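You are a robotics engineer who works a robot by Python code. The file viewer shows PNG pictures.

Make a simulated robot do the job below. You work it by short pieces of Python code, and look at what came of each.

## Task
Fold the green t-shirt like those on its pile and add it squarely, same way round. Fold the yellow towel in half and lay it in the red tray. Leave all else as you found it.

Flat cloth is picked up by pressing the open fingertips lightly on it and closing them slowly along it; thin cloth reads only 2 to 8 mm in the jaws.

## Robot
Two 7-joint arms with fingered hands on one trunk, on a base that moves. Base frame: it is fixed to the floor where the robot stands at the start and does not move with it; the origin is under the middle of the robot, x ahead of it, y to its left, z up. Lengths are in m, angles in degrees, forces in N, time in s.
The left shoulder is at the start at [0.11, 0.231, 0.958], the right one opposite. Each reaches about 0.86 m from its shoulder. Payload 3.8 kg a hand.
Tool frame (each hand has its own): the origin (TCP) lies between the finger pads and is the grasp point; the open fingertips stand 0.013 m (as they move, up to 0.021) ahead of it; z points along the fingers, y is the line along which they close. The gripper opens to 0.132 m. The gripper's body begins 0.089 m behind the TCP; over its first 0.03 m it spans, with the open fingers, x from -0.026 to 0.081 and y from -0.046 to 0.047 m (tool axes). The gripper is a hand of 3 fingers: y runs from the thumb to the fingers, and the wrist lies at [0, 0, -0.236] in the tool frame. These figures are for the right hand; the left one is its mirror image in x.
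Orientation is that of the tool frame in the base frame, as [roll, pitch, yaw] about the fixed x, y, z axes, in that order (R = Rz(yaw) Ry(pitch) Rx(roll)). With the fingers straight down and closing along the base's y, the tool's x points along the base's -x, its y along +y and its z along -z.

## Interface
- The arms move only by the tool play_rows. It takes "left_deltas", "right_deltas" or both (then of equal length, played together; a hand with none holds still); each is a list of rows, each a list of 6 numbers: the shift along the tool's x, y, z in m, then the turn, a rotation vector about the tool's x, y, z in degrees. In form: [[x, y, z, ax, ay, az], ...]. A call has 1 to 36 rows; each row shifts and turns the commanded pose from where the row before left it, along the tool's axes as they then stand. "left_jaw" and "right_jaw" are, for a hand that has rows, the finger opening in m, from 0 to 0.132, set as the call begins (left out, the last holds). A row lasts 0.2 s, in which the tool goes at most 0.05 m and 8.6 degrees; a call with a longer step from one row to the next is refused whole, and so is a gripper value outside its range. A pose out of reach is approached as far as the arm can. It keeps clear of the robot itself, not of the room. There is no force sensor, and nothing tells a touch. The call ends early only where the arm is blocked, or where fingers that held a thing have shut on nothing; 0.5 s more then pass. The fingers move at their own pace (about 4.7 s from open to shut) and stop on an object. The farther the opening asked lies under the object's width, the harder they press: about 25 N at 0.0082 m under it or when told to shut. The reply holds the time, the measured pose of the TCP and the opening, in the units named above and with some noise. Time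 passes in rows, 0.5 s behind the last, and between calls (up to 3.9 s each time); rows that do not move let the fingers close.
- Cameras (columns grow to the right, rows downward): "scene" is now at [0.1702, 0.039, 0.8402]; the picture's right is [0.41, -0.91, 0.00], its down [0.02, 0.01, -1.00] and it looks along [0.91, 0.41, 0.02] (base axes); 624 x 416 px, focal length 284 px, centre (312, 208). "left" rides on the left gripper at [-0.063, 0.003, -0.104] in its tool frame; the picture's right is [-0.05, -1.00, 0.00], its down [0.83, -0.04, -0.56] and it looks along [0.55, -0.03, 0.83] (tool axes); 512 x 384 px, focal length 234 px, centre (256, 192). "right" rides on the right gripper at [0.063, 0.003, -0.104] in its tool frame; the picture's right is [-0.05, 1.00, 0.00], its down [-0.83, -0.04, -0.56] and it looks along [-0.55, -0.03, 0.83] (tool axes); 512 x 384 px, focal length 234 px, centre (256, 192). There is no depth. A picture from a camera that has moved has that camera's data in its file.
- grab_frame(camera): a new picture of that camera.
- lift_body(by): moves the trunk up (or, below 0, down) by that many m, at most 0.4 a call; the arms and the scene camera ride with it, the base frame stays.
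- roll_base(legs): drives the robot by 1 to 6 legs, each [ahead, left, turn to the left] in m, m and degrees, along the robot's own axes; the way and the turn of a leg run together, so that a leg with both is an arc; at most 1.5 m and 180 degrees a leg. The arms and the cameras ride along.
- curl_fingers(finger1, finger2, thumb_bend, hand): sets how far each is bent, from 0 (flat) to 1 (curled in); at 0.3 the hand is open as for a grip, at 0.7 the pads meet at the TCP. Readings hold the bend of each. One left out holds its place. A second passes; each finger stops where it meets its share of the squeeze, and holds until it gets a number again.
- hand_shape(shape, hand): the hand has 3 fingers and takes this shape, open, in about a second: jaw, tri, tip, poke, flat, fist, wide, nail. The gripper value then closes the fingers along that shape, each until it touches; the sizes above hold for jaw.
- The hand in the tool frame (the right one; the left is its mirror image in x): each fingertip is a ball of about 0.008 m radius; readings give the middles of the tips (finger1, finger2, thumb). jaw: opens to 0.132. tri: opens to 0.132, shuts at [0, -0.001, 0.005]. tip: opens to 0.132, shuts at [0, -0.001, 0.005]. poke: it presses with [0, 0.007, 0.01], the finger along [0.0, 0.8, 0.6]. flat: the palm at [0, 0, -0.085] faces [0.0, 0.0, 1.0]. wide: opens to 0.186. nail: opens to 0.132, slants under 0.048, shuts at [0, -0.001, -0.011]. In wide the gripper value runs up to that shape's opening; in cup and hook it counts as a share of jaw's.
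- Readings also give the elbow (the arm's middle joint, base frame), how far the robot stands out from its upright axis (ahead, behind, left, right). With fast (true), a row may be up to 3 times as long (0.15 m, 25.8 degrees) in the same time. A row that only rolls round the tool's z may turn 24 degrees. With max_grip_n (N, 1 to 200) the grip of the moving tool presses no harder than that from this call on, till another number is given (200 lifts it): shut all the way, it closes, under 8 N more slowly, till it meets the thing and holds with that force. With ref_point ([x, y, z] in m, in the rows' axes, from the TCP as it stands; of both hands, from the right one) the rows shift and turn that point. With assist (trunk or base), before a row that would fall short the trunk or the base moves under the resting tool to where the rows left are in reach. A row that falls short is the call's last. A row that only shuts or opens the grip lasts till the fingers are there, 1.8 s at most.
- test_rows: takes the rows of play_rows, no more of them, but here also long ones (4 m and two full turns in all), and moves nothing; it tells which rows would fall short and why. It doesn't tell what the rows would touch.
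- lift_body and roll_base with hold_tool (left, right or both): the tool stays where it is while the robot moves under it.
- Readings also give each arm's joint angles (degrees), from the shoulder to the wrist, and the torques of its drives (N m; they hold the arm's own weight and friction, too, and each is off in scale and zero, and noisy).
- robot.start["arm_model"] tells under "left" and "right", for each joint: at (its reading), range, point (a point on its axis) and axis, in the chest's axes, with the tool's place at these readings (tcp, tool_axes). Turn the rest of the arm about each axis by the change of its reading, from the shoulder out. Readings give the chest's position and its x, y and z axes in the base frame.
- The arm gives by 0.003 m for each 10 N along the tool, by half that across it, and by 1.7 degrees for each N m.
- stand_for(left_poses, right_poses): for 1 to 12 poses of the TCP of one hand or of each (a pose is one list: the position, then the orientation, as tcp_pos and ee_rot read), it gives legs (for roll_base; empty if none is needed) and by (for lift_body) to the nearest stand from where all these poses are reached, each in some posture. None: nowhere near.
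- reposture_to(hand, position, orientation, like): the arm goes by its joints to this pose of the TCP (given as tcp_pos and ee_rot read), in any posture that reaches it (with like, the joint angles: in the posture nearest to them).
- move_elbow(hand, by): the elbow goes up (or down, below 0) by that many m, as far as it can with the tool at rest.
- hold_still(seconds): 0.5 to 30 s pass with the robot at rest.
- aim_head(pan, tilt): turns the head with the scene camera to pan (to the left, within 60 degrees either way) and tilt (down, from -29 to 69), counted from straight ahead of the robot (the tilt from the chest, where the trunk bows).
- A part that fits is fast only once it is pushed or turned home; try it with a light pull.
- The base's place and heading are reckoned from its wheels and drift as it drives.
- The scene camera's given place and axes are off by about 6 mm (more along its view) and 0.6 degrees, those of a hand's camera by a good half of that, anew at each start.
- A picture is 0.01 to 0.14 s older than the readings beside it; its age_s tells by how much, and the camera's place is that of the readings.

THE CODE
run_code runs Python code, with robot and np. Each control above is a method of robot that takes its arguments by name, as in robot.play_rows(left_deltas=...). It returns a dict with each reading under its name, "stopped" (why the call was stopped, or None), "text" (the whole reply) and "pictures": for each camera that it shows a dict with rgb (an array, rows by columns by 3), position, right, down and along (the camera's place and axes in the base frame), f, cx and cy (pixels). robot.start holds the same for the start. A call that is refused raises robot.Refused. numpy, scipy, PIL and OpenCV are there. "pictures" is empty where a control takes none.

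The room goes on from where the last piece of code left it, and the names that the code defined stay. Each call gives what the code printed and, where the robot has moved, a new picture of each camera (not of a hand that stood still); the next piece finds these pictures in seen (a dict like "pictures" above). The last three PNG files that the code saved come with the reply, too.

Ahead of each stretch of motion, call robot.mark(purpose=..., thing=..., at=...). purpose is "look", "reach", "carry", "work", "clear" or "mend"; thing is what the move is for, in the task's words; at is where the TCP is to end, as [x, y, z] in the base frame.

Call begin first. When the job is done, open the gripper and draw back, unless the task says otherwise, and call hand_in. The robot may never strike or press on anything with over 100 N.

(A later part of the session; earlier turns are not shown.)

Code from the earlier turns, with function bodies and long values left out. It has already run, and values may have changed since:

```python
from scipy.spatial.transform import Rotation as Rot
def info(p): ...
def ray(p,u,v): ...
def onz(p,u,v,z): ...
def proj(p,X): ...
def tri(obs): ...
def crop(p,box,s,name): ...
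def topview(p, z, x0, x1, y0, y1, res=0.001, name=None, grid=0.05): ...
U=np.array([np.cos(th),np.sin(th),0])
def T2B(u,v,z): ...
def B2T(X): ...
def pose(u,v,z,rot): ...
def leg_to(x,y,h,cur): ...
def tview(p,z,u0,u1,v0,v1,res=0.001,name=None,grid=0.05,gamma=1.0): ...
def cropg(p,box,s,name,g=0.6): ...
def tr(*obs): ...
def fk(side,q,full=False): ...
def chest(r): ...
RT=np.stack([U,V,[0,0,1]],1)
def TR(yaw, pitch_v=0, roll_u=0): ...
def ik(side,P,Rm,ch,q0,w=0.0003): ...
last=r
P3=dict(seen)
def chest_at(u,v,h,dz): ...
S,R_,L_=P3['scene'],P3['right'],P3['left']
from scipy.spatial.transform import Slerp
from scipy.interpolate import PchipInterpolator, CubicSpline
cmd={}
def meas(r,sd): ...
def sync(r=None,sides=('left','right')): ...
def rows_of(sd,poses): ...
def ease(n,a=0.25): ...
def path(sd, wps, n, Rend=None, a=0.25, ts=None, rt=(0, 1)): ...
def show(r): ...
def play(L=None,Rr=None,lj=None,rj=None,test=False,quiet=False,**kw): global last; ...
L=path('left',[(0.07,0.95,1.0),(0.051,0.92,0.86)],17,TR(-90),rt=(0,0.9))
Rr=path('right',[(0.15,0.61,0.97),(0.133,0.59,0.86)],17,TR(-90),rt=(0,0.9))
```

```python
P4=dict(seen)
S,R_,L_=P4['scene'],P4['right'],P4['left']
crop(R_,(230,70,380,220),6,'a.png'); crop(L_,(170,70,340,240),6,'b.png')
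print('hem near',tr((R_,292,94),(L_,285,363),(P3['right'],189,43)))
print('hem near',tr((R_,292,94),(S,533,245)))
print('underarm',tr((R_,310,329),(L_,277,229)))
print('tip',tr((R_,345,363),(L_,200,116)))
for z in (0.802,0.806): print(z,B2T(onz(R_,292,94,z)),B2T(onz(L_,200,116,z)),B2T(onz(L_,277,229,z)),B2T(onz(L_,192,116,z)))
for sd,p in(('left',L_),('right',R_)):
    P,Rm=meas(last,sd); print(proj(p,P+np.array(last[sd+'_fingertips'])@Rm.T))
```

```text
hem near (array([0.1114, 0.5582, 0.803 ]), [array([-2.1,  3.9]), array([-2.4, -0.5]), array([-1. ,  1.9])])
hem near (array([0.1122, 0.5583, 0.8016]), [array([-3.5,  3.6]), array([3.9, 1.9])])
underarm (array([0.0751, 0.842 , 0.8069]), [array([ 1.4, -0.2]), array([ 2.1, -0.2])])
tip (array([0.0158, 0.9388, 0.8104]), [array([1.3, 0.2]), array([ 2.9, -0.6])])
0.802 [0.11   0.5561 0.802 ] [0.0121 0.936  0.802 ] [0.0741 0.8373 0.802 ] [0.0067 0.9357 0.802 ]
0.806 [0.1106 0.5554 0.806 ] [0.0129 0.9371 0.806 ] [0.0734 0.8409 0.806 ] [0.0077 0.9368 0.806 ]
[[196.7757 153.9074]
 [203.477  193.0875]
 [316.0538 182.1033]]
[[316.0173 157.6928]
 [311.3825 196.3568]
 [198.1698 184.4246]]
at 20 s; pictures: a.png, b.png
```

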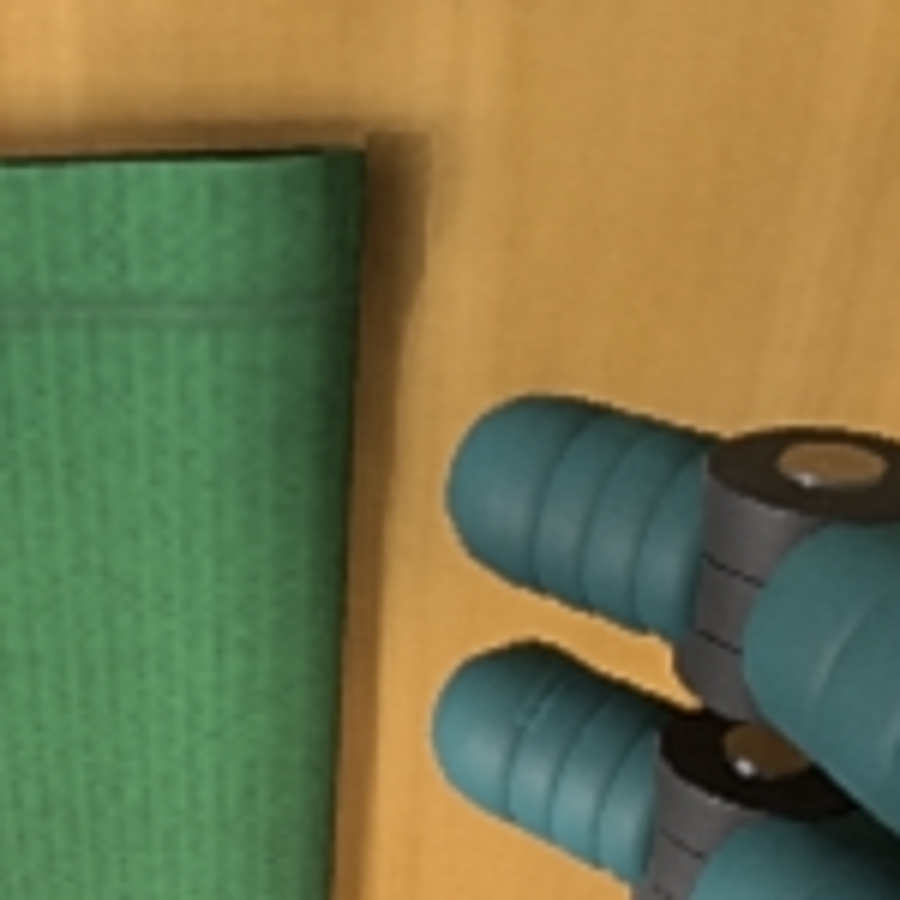

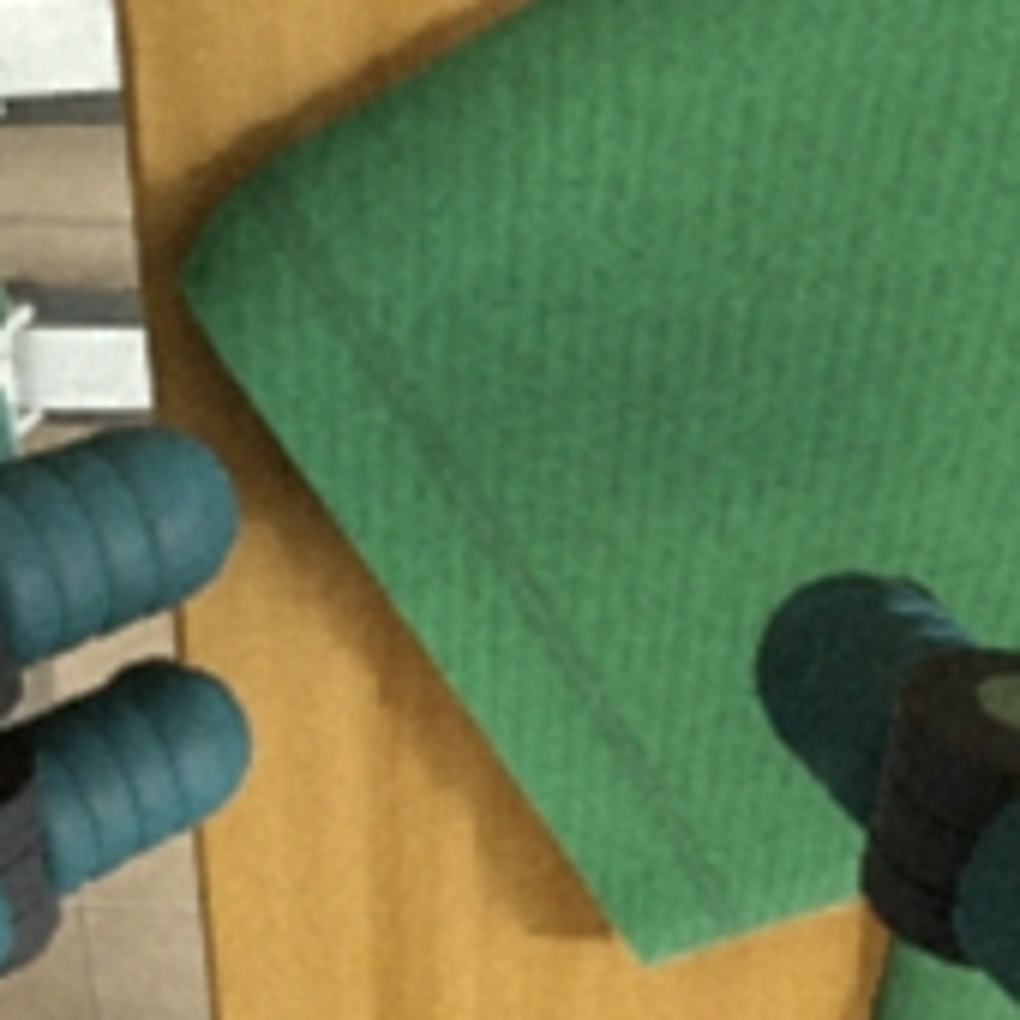

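```python
L=path('left',[(0.050,0.918,0.8155)],5,a=0.4)
Rr=path('right',[(0.131,0.586,0.8155)],5,a=0.4)
r=play(L,Rr)
```

```text
t 21.9 stopped None base [0.4062, 0.8362, -9.7] chest [0.4338, 0.8317, 1.12]
left T [0.0493 0.9172 0.8155] err mm [-0.7 -0.8  0. ] rot err [0.2 0.  0. ] gap 0.0454 tips [[-0.0127, 0.0309, 0.0049], [0.0115, 0.0295, 0.0059], [0.0001, -0.0315, 0.0042]] 
   q [105.8, 68.8, -98.4, 141.5, -103.1, 69.1, 97.2] tq [9.99, 2.92, 3.62, 0.52, -0.07, -0.18, 0.06]
right T [0.1331 0.5858 0.8168] err mm [ 2.1 -0.2  1.3] rot err [-0.2 -0.6  0.2] gap 0.0449 tips [[0.0124, 0.0302, 0.0047], [-0.0118, 0.0299, 0.0053], [0.0004, -0.0308, 0.0034]] 
   q [86.6, 65.1, -71.6, 125.3, 79.4, -83.4, -100.1] tq [8.59, 5.44, 3.54, 0.61, 0.17, 0.21, -0.06]
at 22 s; pictures: scene, right, left
```

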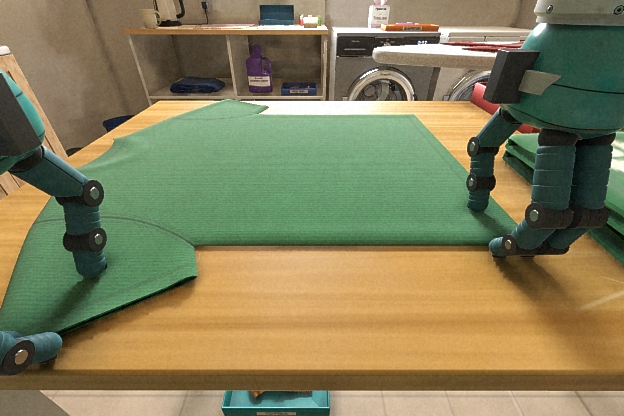

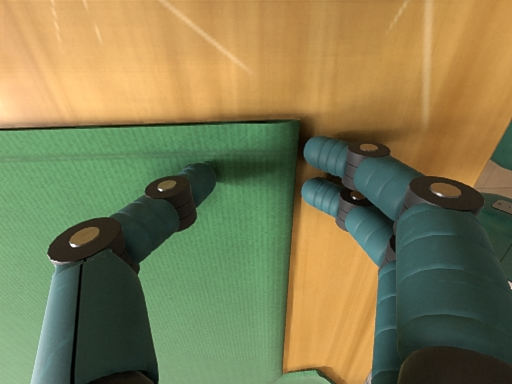

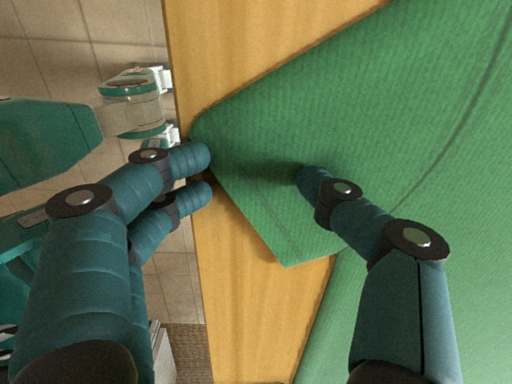

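```python
P5=dict(seen)
crop(seen['scene'],(440,150,624,290),8,'a.png'); crop(seen['scene'],(0,220,150,390),7,'b.png'); crop(seen['right'],(160,100,400,240),6,'c.png')
```

```text
at 22 s; pictures: a.png, b.png, c.png
```

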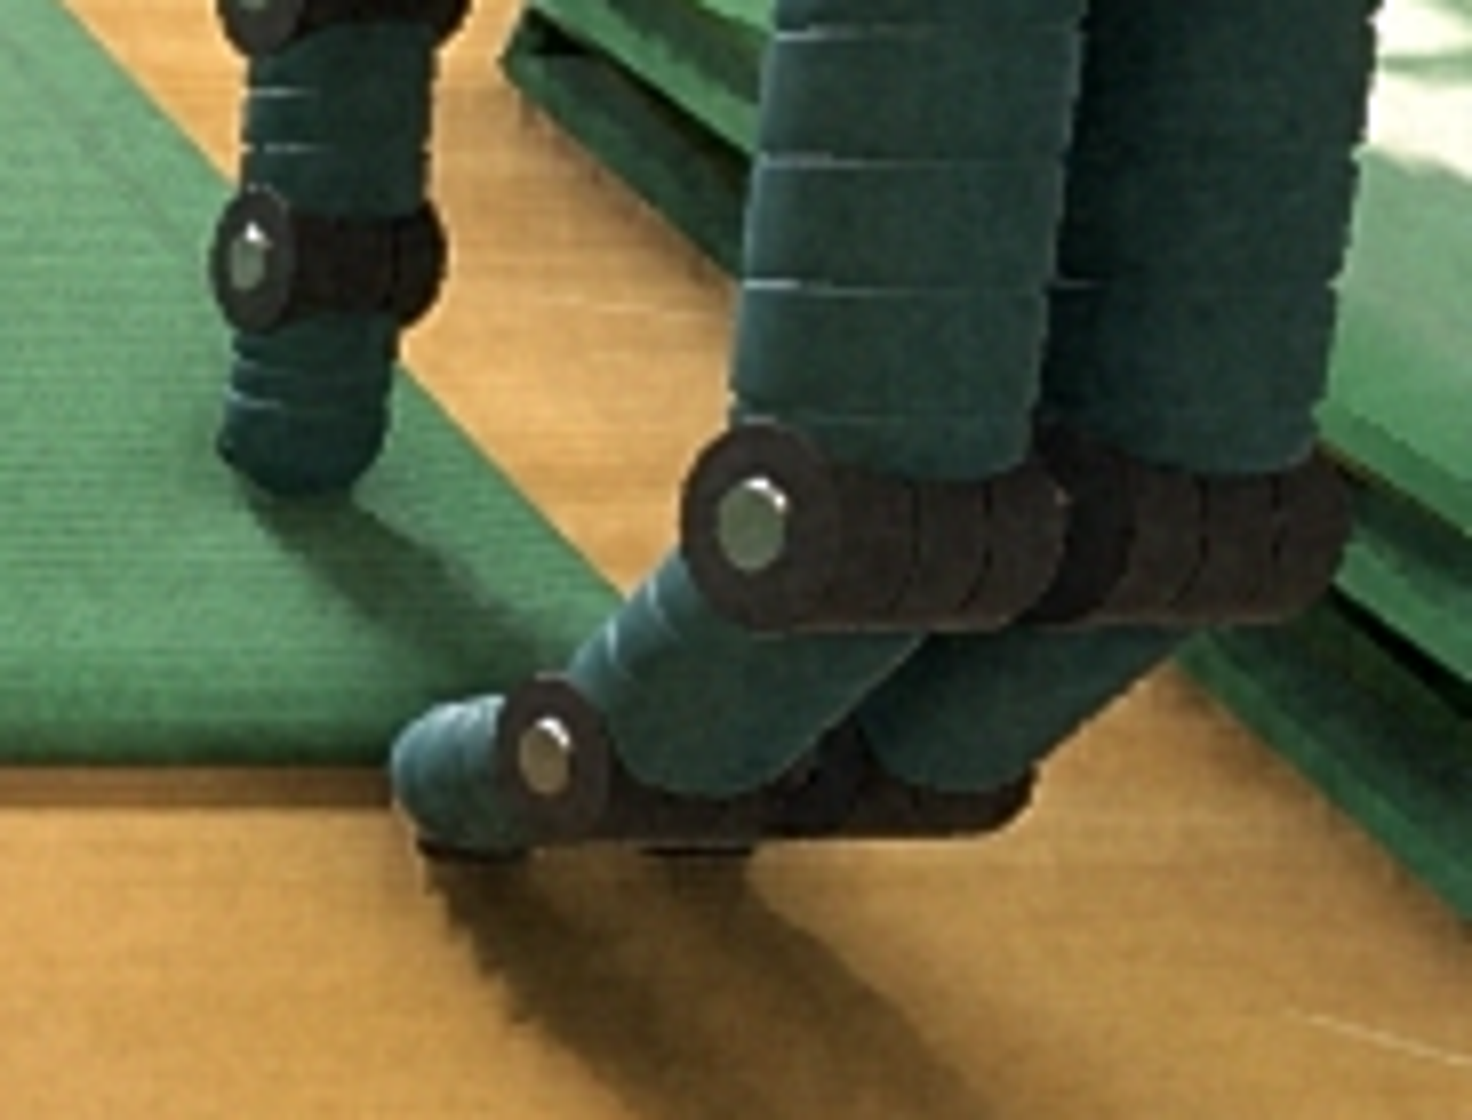

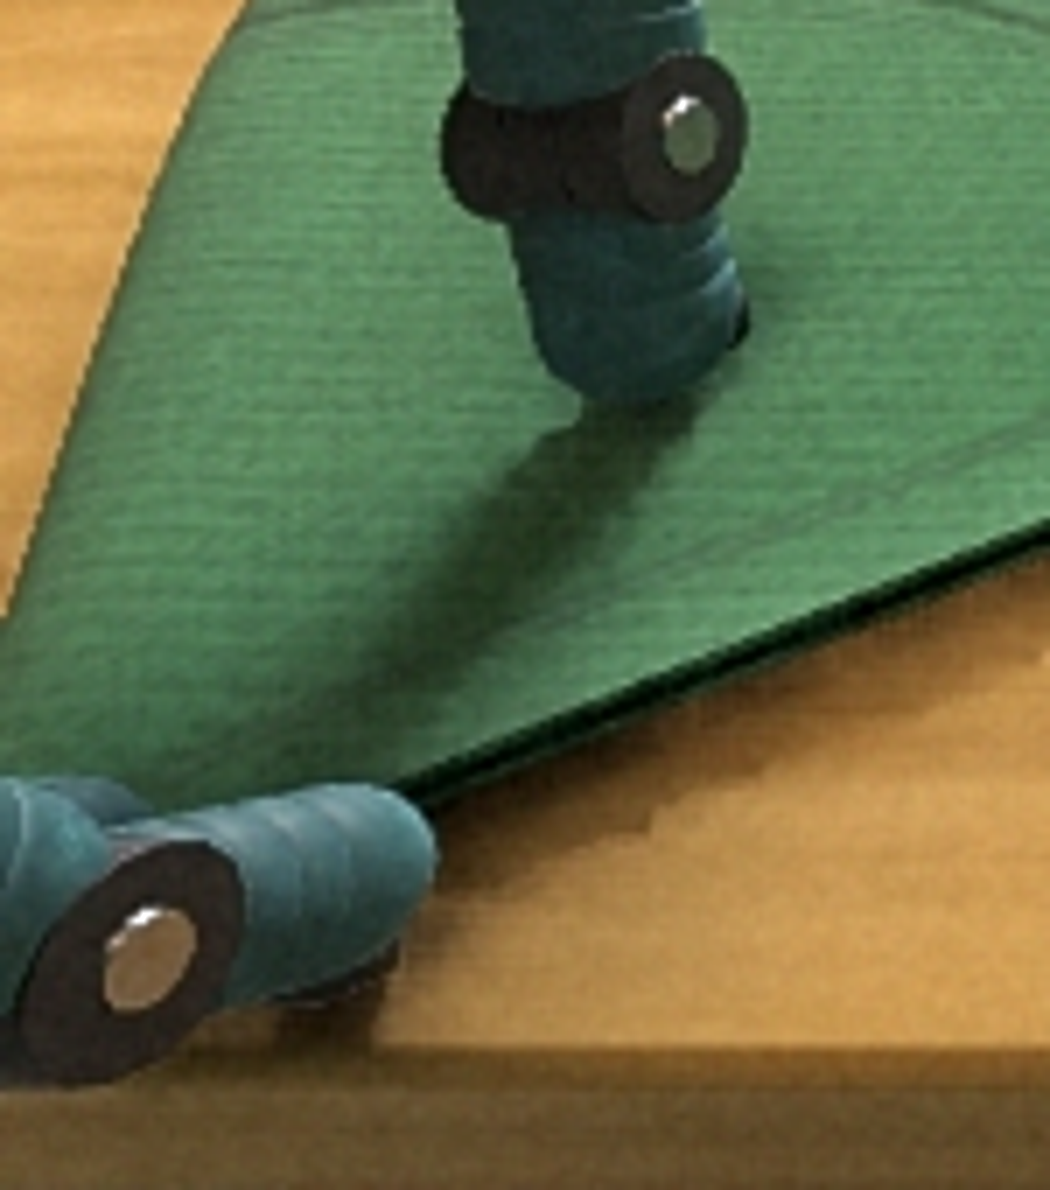

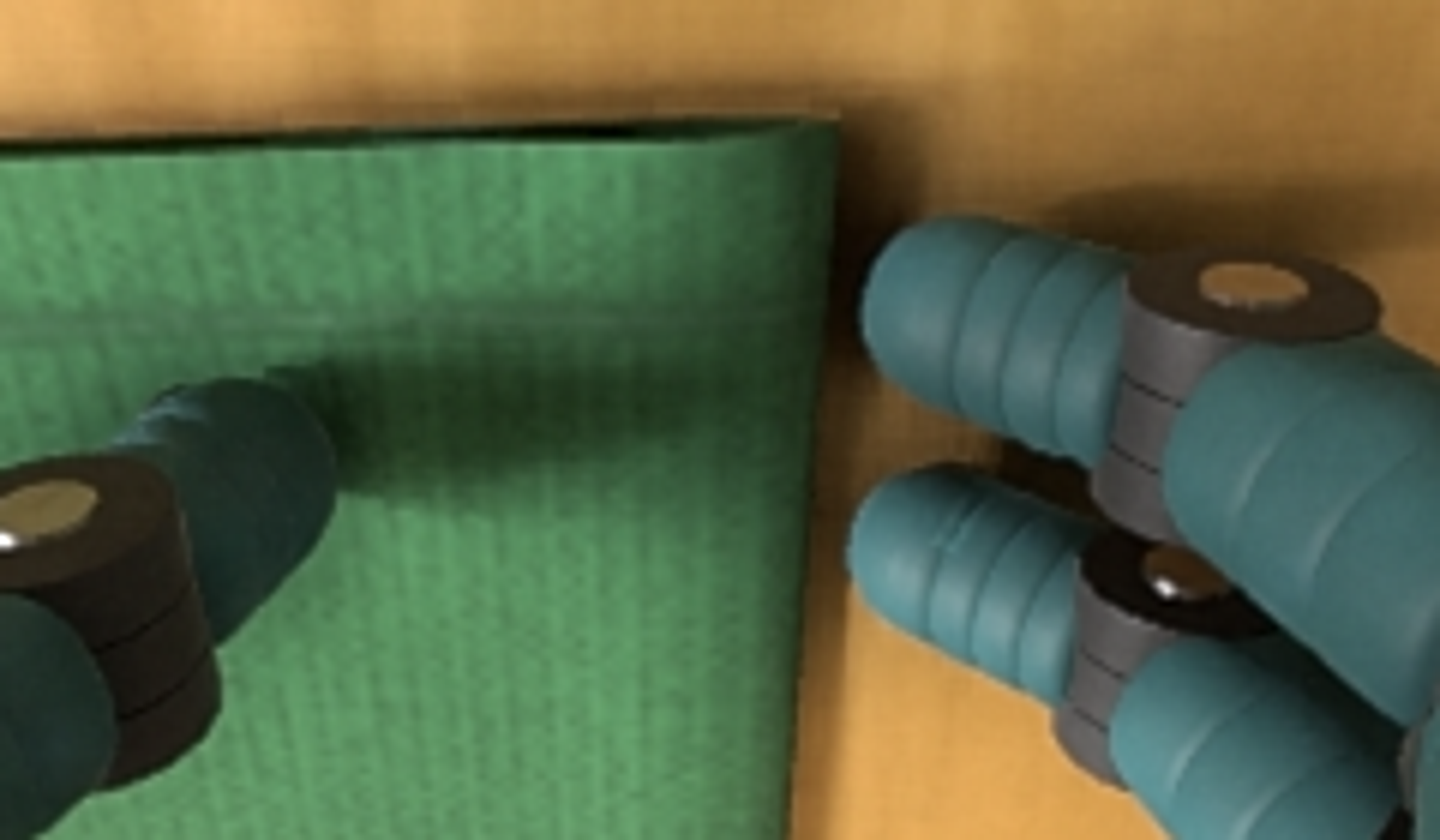

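```python
def close_path(sd,d,dz,n=7,idle=2):
    p0=B2T(cmd[sd][0]); Rm=cmd[sd][1]; out=[]
    for i in range(1,n+idle+1):
        f=min(i/n,1); out.append((T2B(*(p0+np.array([d[0]*f,d[1]*f,dz*min(i,1)]))),Rm))
    return out
robot.mark(purpose="work", thing="green t-shirt, pinch the near side", at=list(T2B(0.146,0.586,0.814)))
r=play(close_path('left',(0.015,0),-0.0035),close_path('right',(0.015,0),-0.0015),0.0,0.0)
```

```text
t 24.2 stopped None base [0.4062, 0.8362, -9.7] chest [0.434, 0.8318, 1.1184]
left T [0.065  0.9164 0.816 ] err mm [ 0.  -1.6  4. ] rot err [0.1 0.  0. ] gap 0.0132 tips [[-0.0111, 0.0357, 0.0051], [0.012, 0.0048, 0.0057], [-0.0001, -0.0112, 0.0034]] 
   q [107.7, 68.8, -99.2, 138.7, -101.0, 67.9, 94.3] tq [7.79, 2.88, 1.71, 0.49, -0.31, -0.17, 0.11]
right T [0.1461 0.5858 0.8162] err mm [ 0.1 -0.2  2.2] rot err [-0.1 -0.5  0.2] gap 0.0193 tips [[0.0127, 0.0056, 0.0047], [-0.0115, 0.0087, 0.0042], [0.0, -0.0253, 0.0025]] 
   q [87.1, 64.6, -71.3, 122.6, 80.1, -83.4, -102.4] tq [8.22, 6.3, 3.27, -0.57, -0.52, -0.06, -0.06]
at 24 s; pictures: scene, right, left
```

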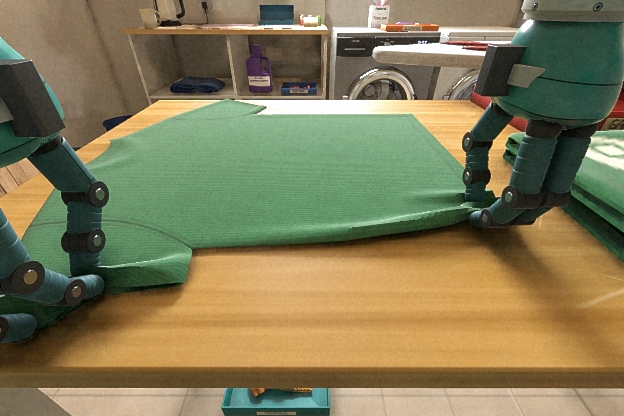

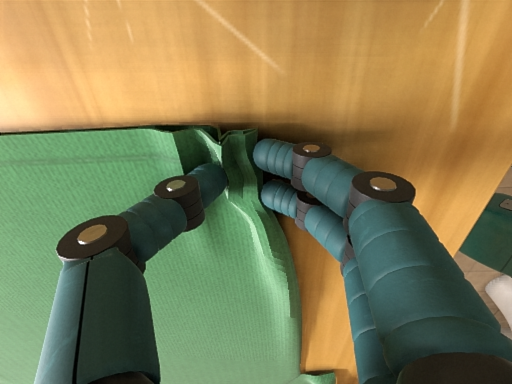

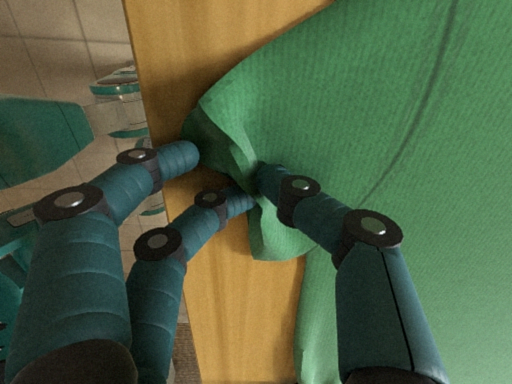

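```python
r=play(close_path('left',(0,0),0.004,n=3,idle=2),close_path('right',(0,0),0.003,n=3,idle=2))
crop(seen['right'],(160,100,400,280),5,'a.png'); crop(seen['left'],(120,80,360,280),5,'b.png')
```

```text
t 26.9 stopped None base [0.4062, 0.8362, -9.7] chest [0.4352, 0.8315, 1.1183]
left T [0.0661 0.9162 0.8169] err mm [ 1.1 -1.8  0.9] rot err [-0.3 -0.   0.1] gap 0.0001 tips [[-0.0117, 0.0121, 0.0011], [0.0123, 0.0068, 0.0068], [0.0001, -0.0022, 0.0022]] 
   q [107.6, 69.2, -99.0, 138.8, -100.9, 67.7, 94.0] tq [8.57, 2.2, 2.83, 1.77, 0.37, -0.06, 0.1]
right T [0.1472 0.5858 0.8157] err mm [ 1.2 -0.2 -1.3] rot err [-0.1 -0.3  0.2] gap 0.0066 tips [[0.0125, -0.0029, 0.0039], [-0.0116, -0.0041, 0.0031], [0.0008, -0.0188, 0.0016]] 
   q [87.2, 64.5, -71.3, 122.4, 80.2, -83.5, -102.4] tq [10.09, 5.72, 4.47, 0.76, 0.34, -0.18, -0.09]
at 27 s; pictures: scene, right, left, a.png, b.png
```

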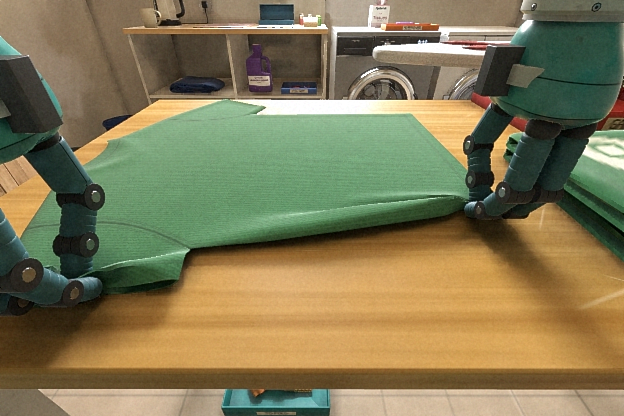

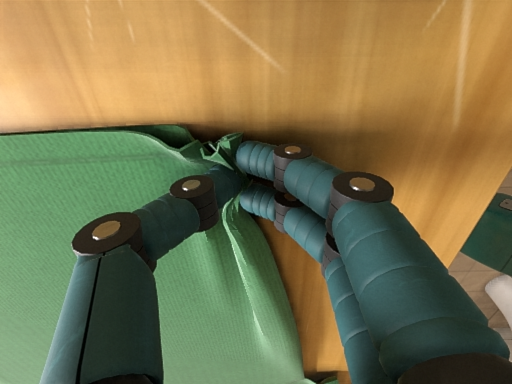

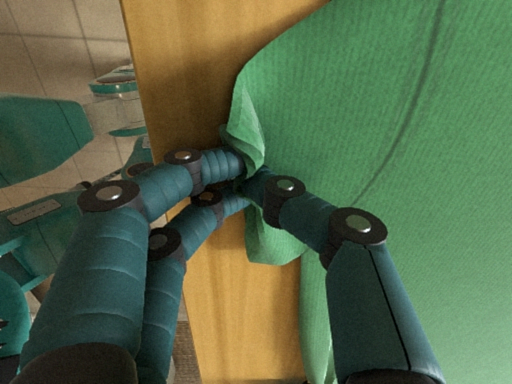

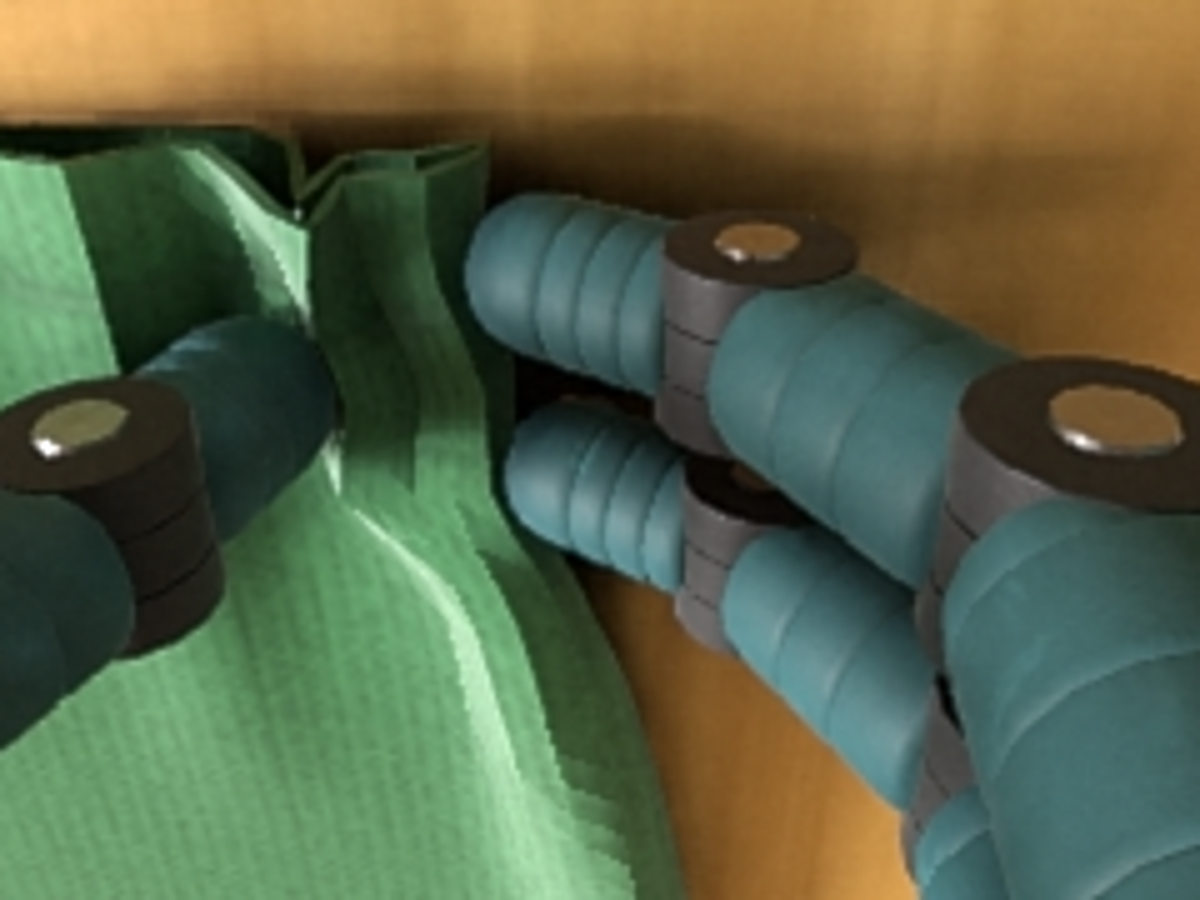

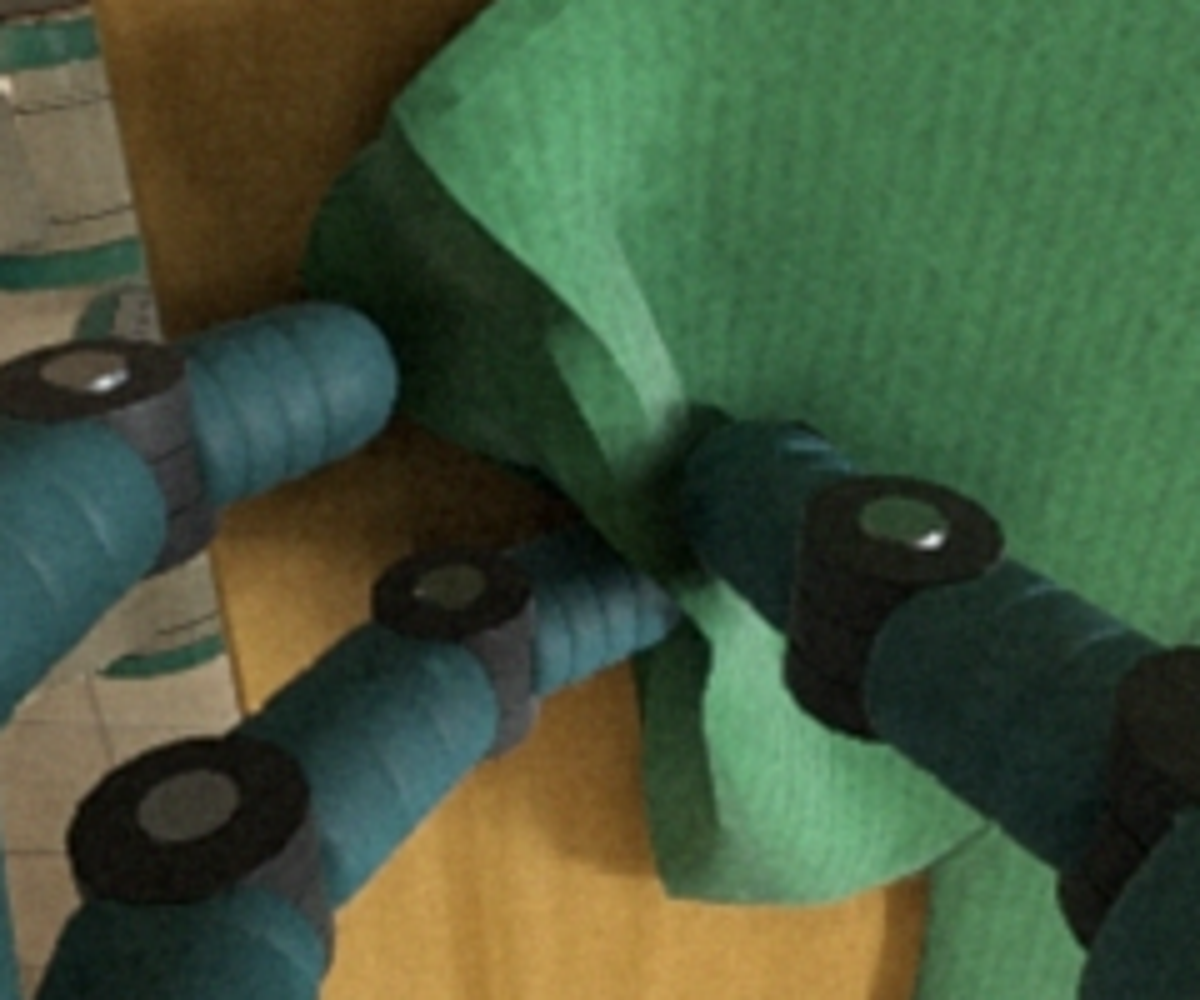

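```python
robot.mark(purpose="work", thing="green t-shirt, fold the near side in", at=list(T2B(0.24,0.586,0.83)))
L=path('left',[(0.085,0.918,0.865),(0.13,0.918,0.91),(0.20,0.918,0.935)],9,a=0.2,ts=[0,.33,.66,1])
Rr=path('right',[(0.152,0.586,0.838),(0.168,0.586,0.858),(0.195,0.586,0.87)],9,TR(-90,8),a=0.2,ts=[0,.33,.66,1])
print(TR(-90,8)[:,2]@U)
r=play(L,Rr)
```

```text
-0.13917310096006558
t 29.2 stopped None base [0.4062, 0.8362, -9.7] chest [0.4346, 0.8316, 1.1196]
left T [0.2005 0.917  0.9332] err mm [ 0.5 -1.  -1.8] rot err [-0.3  0.3  0. ] gap 0.0 tips [[-0.0124, 0.0123, 0.0009], [0.0113, 0.0078, 0.0075], [-0.0001, -0.0008, 0.002]] 
   q [117.9, 68.4, -89.6, 111.5, -76.6, 79.2, 66.3] tq [14.01, 2.76, 5.96, -1.31, -0.12, 0.14, 0.04]
right T [0.1955 0.5859 0.8683] err mm [ 0.5 -0.1 -1.7] rot err [-0.4 -0.3  0.2] gap 0.0062 tips [[0.0125, -0.0029, 0.0039], [-0.0116, -0.0041, 0.0031], [-0.0005, -0.0171, 0.0027]] 
   q [93.6, 60.5, -67.9, 105.1, 94.3, -92.0, -115.0] tq [12.82, 6.43, 6.34, 0.22, 0.04, -0.03, 0.01]
at 29 s; pictures: scene, right, left
```

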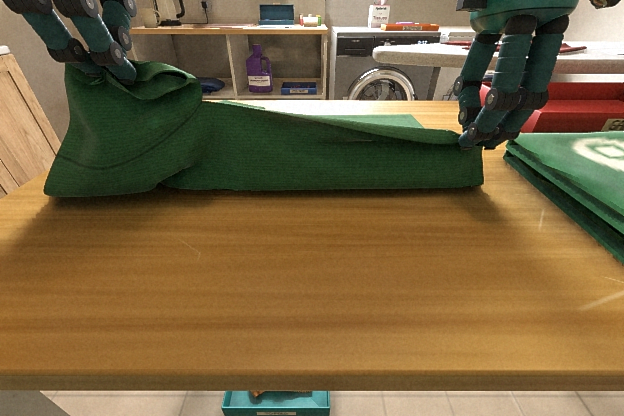

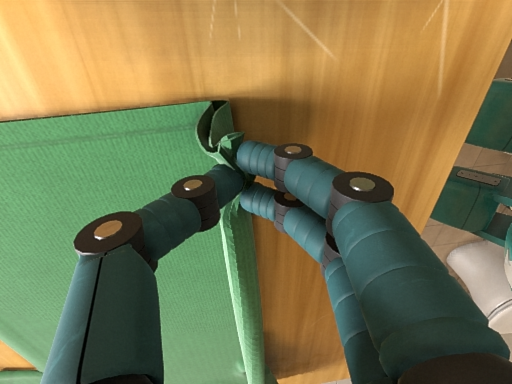

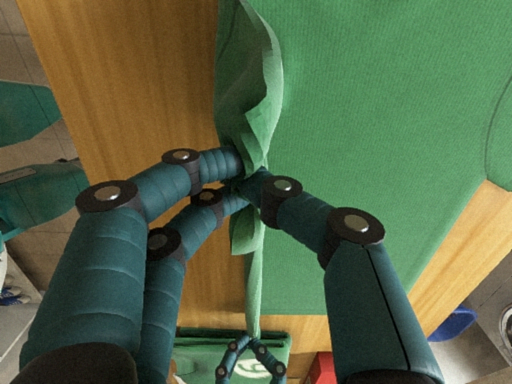

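```python
P6=dict(seen); S,R_,L_=P6['scene'],P6['right'],P6['left']
for uv in [(48,195),(130,192),(200,190),(350,190),(483,186)]: print(uv,B2T(onz(S,*uv,0.806)))
print('far hem',B2T(onz(S,413,115,0.806)),B2T(onz(L_,382,315,0.806)),'far armpit',B2T(onz(L_,487,180,0.806)))
print('hem foot',B2T(onz(R_,229,101,0.808)))
crop(S,(20,30,540,220),3,'a.png'); crop(R_,(160,80,330,300),5,'b.png')
```

```text
(48, 195) [0.1873 1.031  0.806 ]
(130, 192) [0.1934 0.947  0.806 ]
(200, 190) [0.1976 0.8728 0.806 ]
(350, 190) [0.1977 0.709  0.806 ]
(483, 186) [0.2063 0.5596 0.806 ]
far hem [0.4652 0.5626 0.806 ] [0.4473 0.5683 0.806 ] far armpit [0.4656 0.8569 0.806 ]
hem foot [0.2049 0.5549 0.808 ]
at 29 s; pictures: a.png, b.png
```

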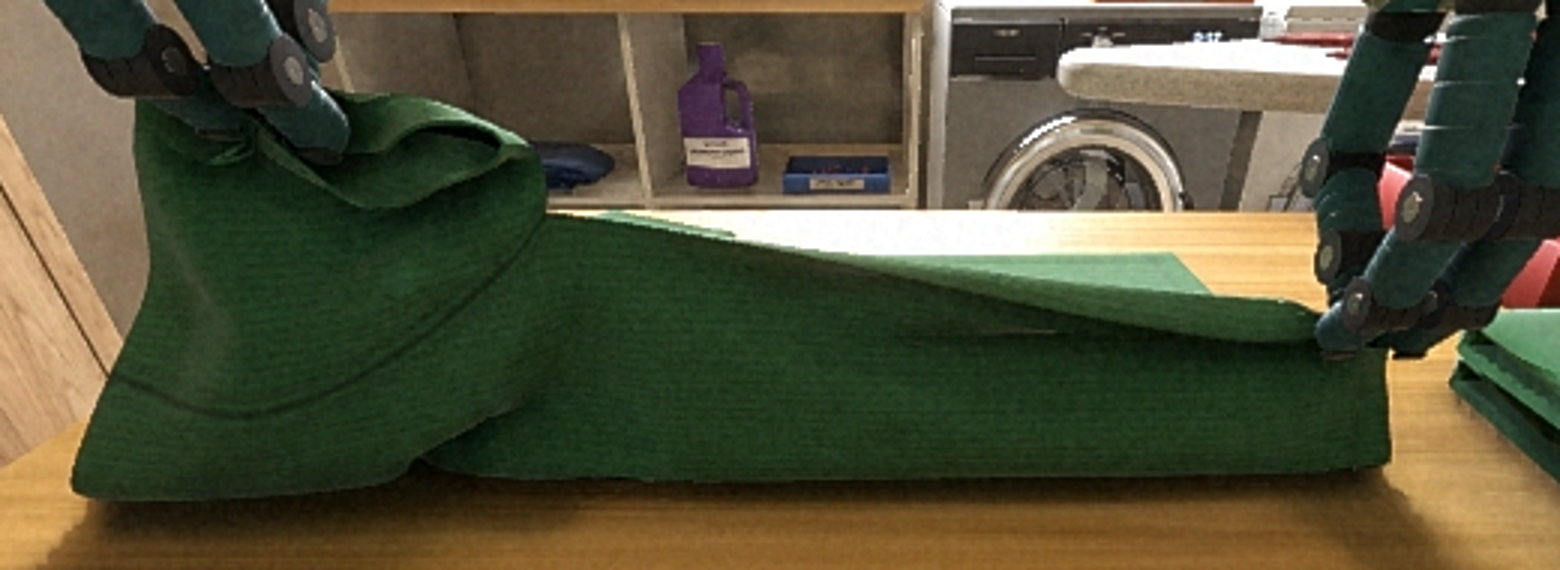

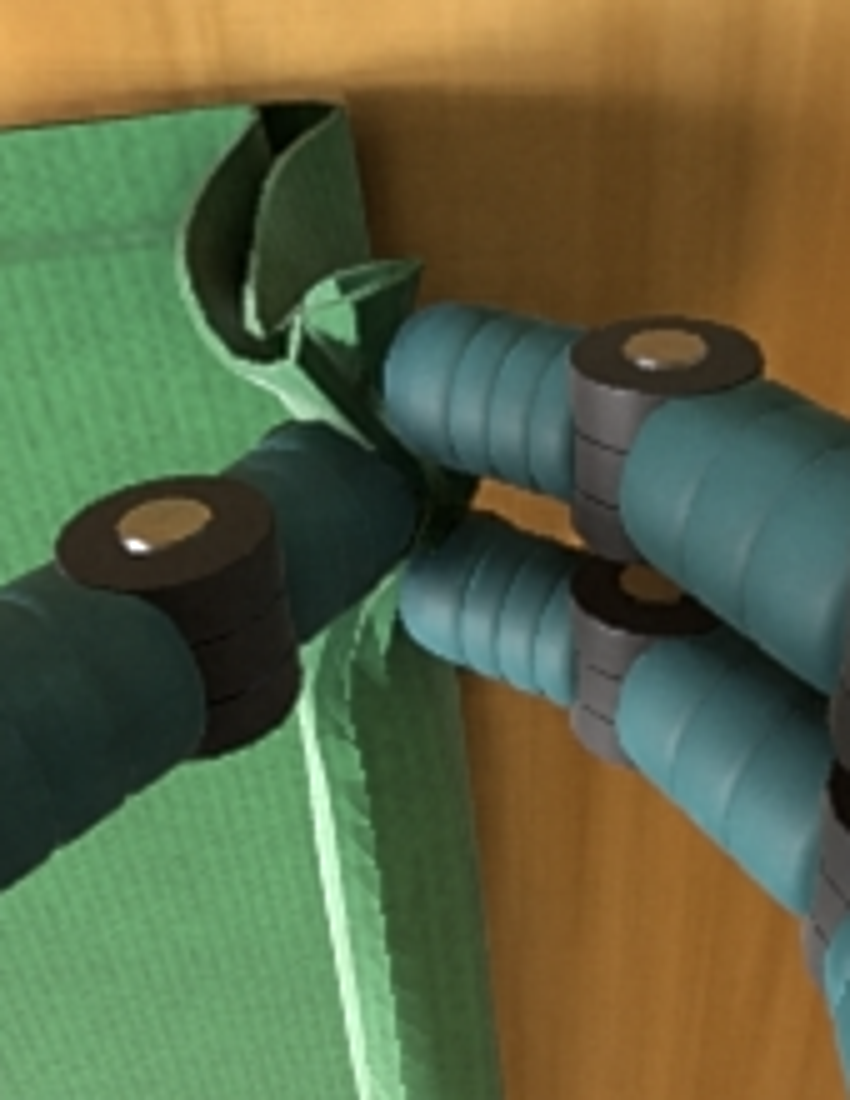

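```python
L=path('left',[(0.255,0.918,0.915),(0.29,0.918,0.875),(0.305,0.918,0.832)],9,TR(-90,14),a=0.2,ts=[0,.33,.66,1])
Rr=path('right',[(0.213,0.586,0.863),(0.226,0.586,0.85),(0.233,0.586,0.835)],9,TR(-90,30),a=0.2,ts=[0,.33,.66,1])
t=play(L,Rr,test=True)
if 'every row' in t['text']: r=play(L,Rr)
```

```text
every row is in reach
left fingertips at the last pose, as now bent (base frame): [[0.985, 0.917, 0.832], [0.985, 0.893, 0.823], [0.996, 0.903, 0.827]]
right fingertips at the last pose, as now bent (base frame): [[0.868, 0.577, 0.828], [0.873, 0.6, 0.828], [0.883, 0.586, 0.823]]
t 32.0 stopped None base [0.4062, 0.8362, -9.7] chest [0.4346, 0.8315, 1.1195]
left T [0.3051 0.9171 0.8299] err mm [ 0.1 -0.9 -2.1] rot err [-0.1 -0.1  0. ] gap 0.0 tips [[-0.0124, 0.0123, 0.0009], [0.0113, 0.0078, 0.0075], [0.0004, 0.0005, 0.0027]] 
   q [106.6, 44.8, -91.9, 62.9, -70.1, 85.4, 37.8] tq [17.91, 5.15, 4.95, -1.06, 0.0, 0.14, 0.05]
right T [0.234  0.5852 0.8335] err mm [ 1.  -0.8 -1.5] rot err [ 0.  -0.3  0.3] gap 0.006 tips [[0.0125, -0.0029, 0.0039], [-0.0116, -0.0041, 0.0031], [-0.0005, -0.0171, 0.0027]] 
   q [94.1, 43.6, -70.8, 65.9, 103.8, -105.6, -136.5] tq [15.56, 6.87, 5.34, 0.49, 0.21, -0.31, -0.03]
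at 32 s; pictures: scene, right, left
```

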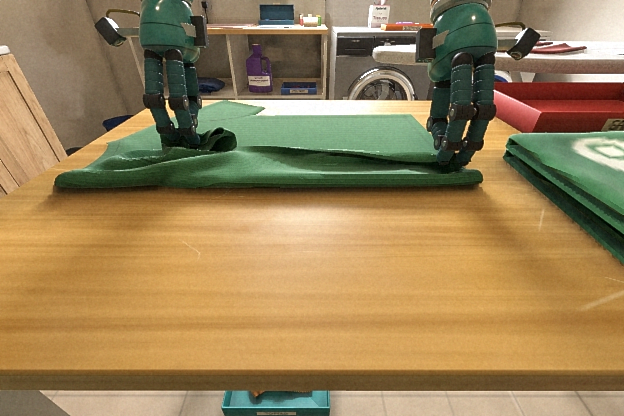

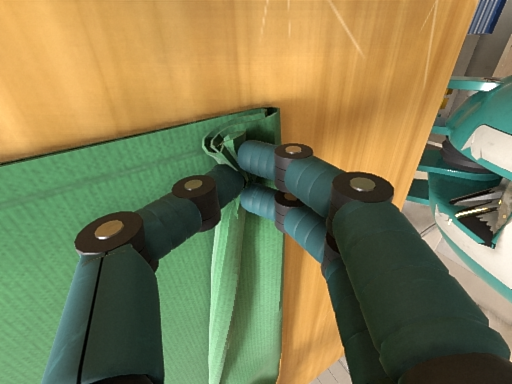

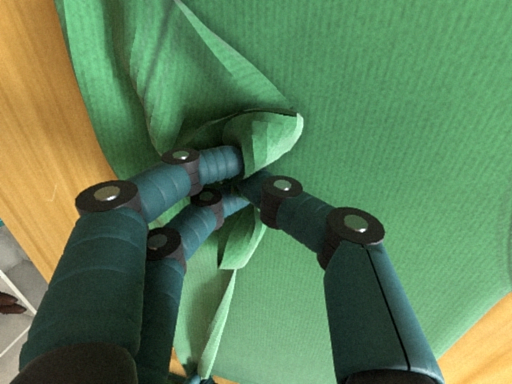

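```python
P7=dict(seen); S,R_,L_=P7['scene'],P7['right'],P7['left']
for uv in [(55,189),(130,188),(200,188),(350,186),(483,184)]: print(uv,B2T(onz(S,*uv,0.806)))
print('hem foot',B2T(onz(R_,279,108,0.808)))
crop(S,(30,90,530,210),3,'a.png'); crop(R_,(160,80,330,384),4,'b.png'); crop(L_,(50,0,350,384),3,'c.png')
```

```text
(55, 189) [0.1995 1.0324 0.806 ]
(130, 188) [0.2016 0.9512 0.806 ]
(200, 188) [0.2017 0.874  0.806 ]
(350, 186) [0.2061 0.708  0.806 ]
(483, 184) [0.2106 0.5574 0.806 ]
hem foot [0.2035 0.5559 0.808 ]
at 32 s; pictures: a.png, b.png, c.png
```

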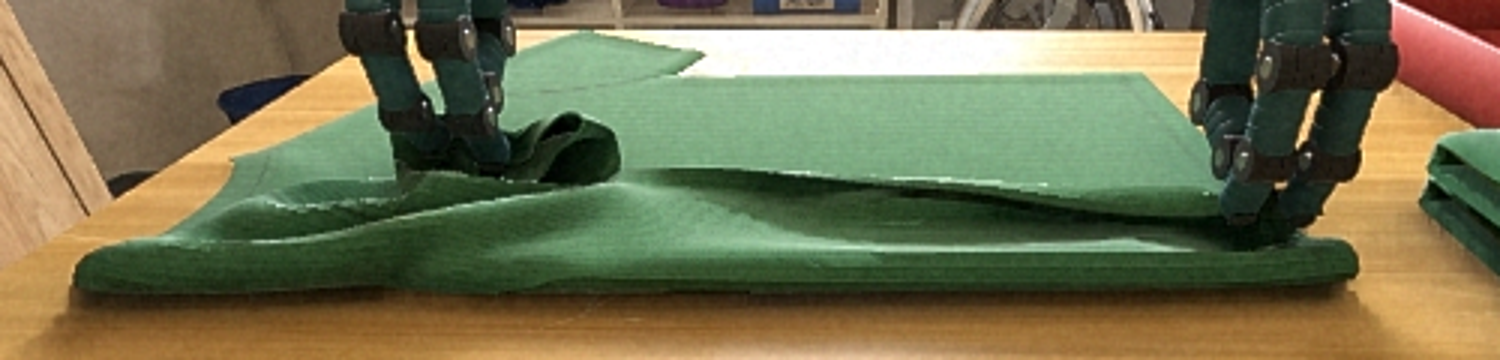

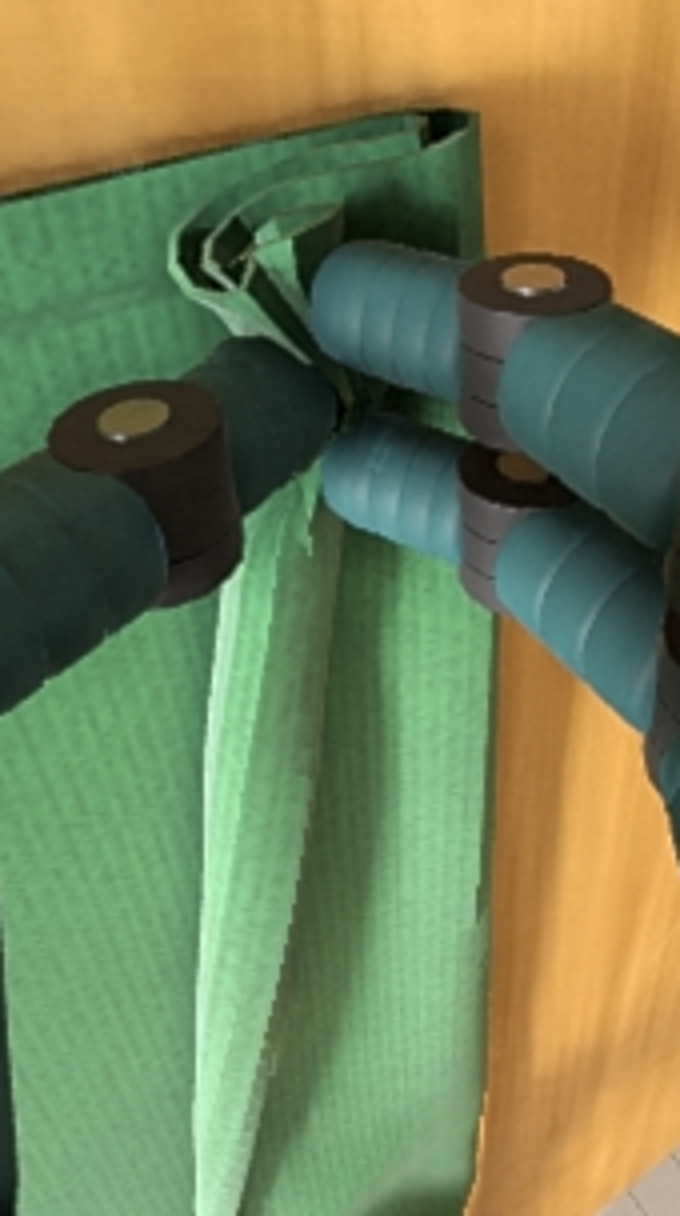

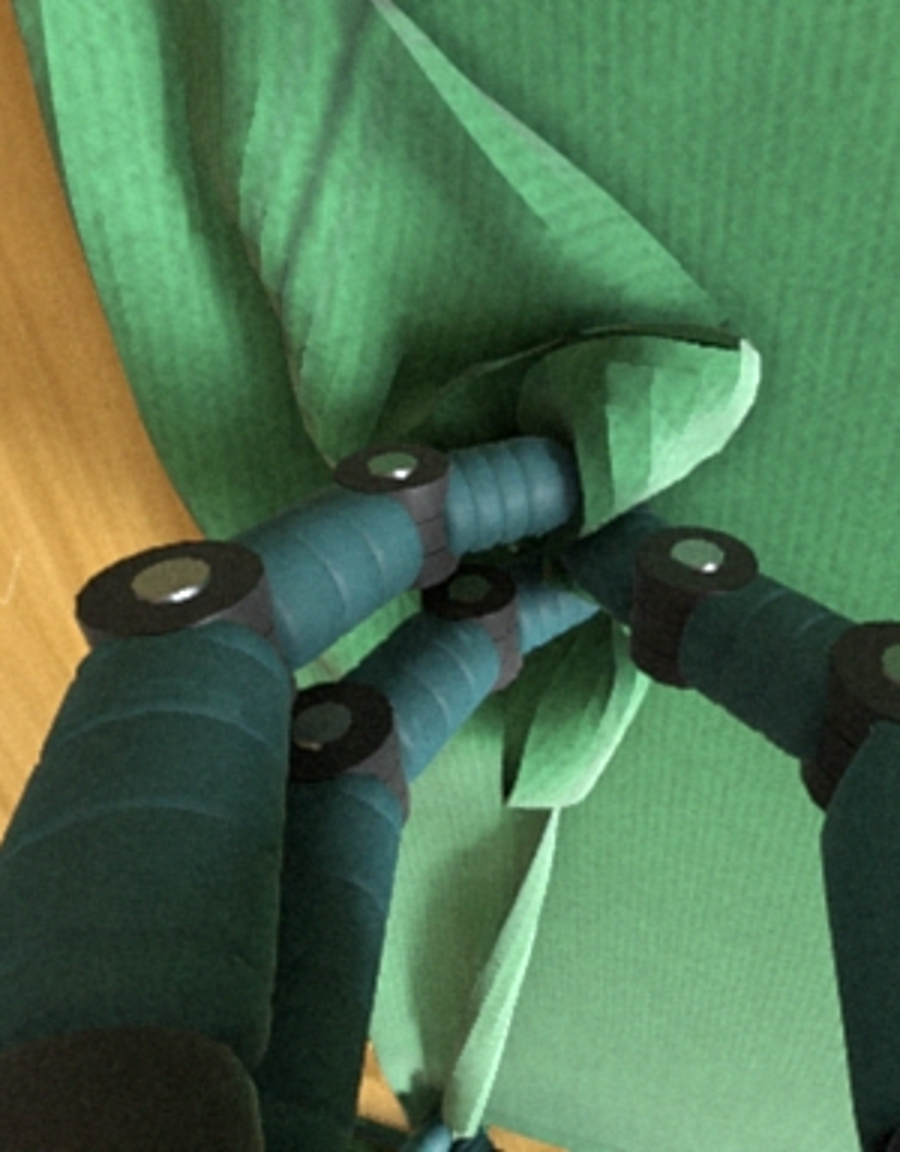

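```python
robot.mark(purpose="clear", thing="green t-shirt, near side", at=list(T2B(0.262,0.586,0.833)))
L=path('left',[(0.33,0.918,0.833)],7,TR(-90,4),a=0.15)
Rr=path('right',[(0.262,0.586,0.833)],7,TR(-90,8),a=0.15)
r=play(L,Rr,0.04,0.04)
```

```text
t 33.7 stopped None base [0.4062, 0.8362, -9.7] chest [0.4352, 0.8313, 1.1187]
left T [0.3297 0.9168 0.8304] err mm [-0.3 -1.2 -2.6] rot err [-0.   0.2  0. ] gap 0.0405 tips [[-0.0116, 0.0279, 0.0046], [0.0117, 0.0275, 0.0051], [0.0001, -0.0291, 0.0038]] 
   q [107.6, 47.8, -92.4, 69.3, -76.4, 77.3, 42.2] tq [18.79, 5.45, 5.57, -0.63, -0.04, 0.01, 0.14]
right T [0.2634 0.5857 0.8306] err mm [ 1.4 -0.3 -2.4] rot err [-0.   0.1  0.1] gap 0.0407 tips [[0.0116, 0.028, 0.0054], [-0.0121, 0.027, 0.0052], [0.0002, -0.0295, 0.004]] 
   q [94.3, 52.7, -71.4, 85.6, 92.1, -89.6, -127.0] tq [14.48, 6.62, 6.18, 0.16, 0.14, -0.05, -0.08]
at 34 s; pictures: scene, right, left
```

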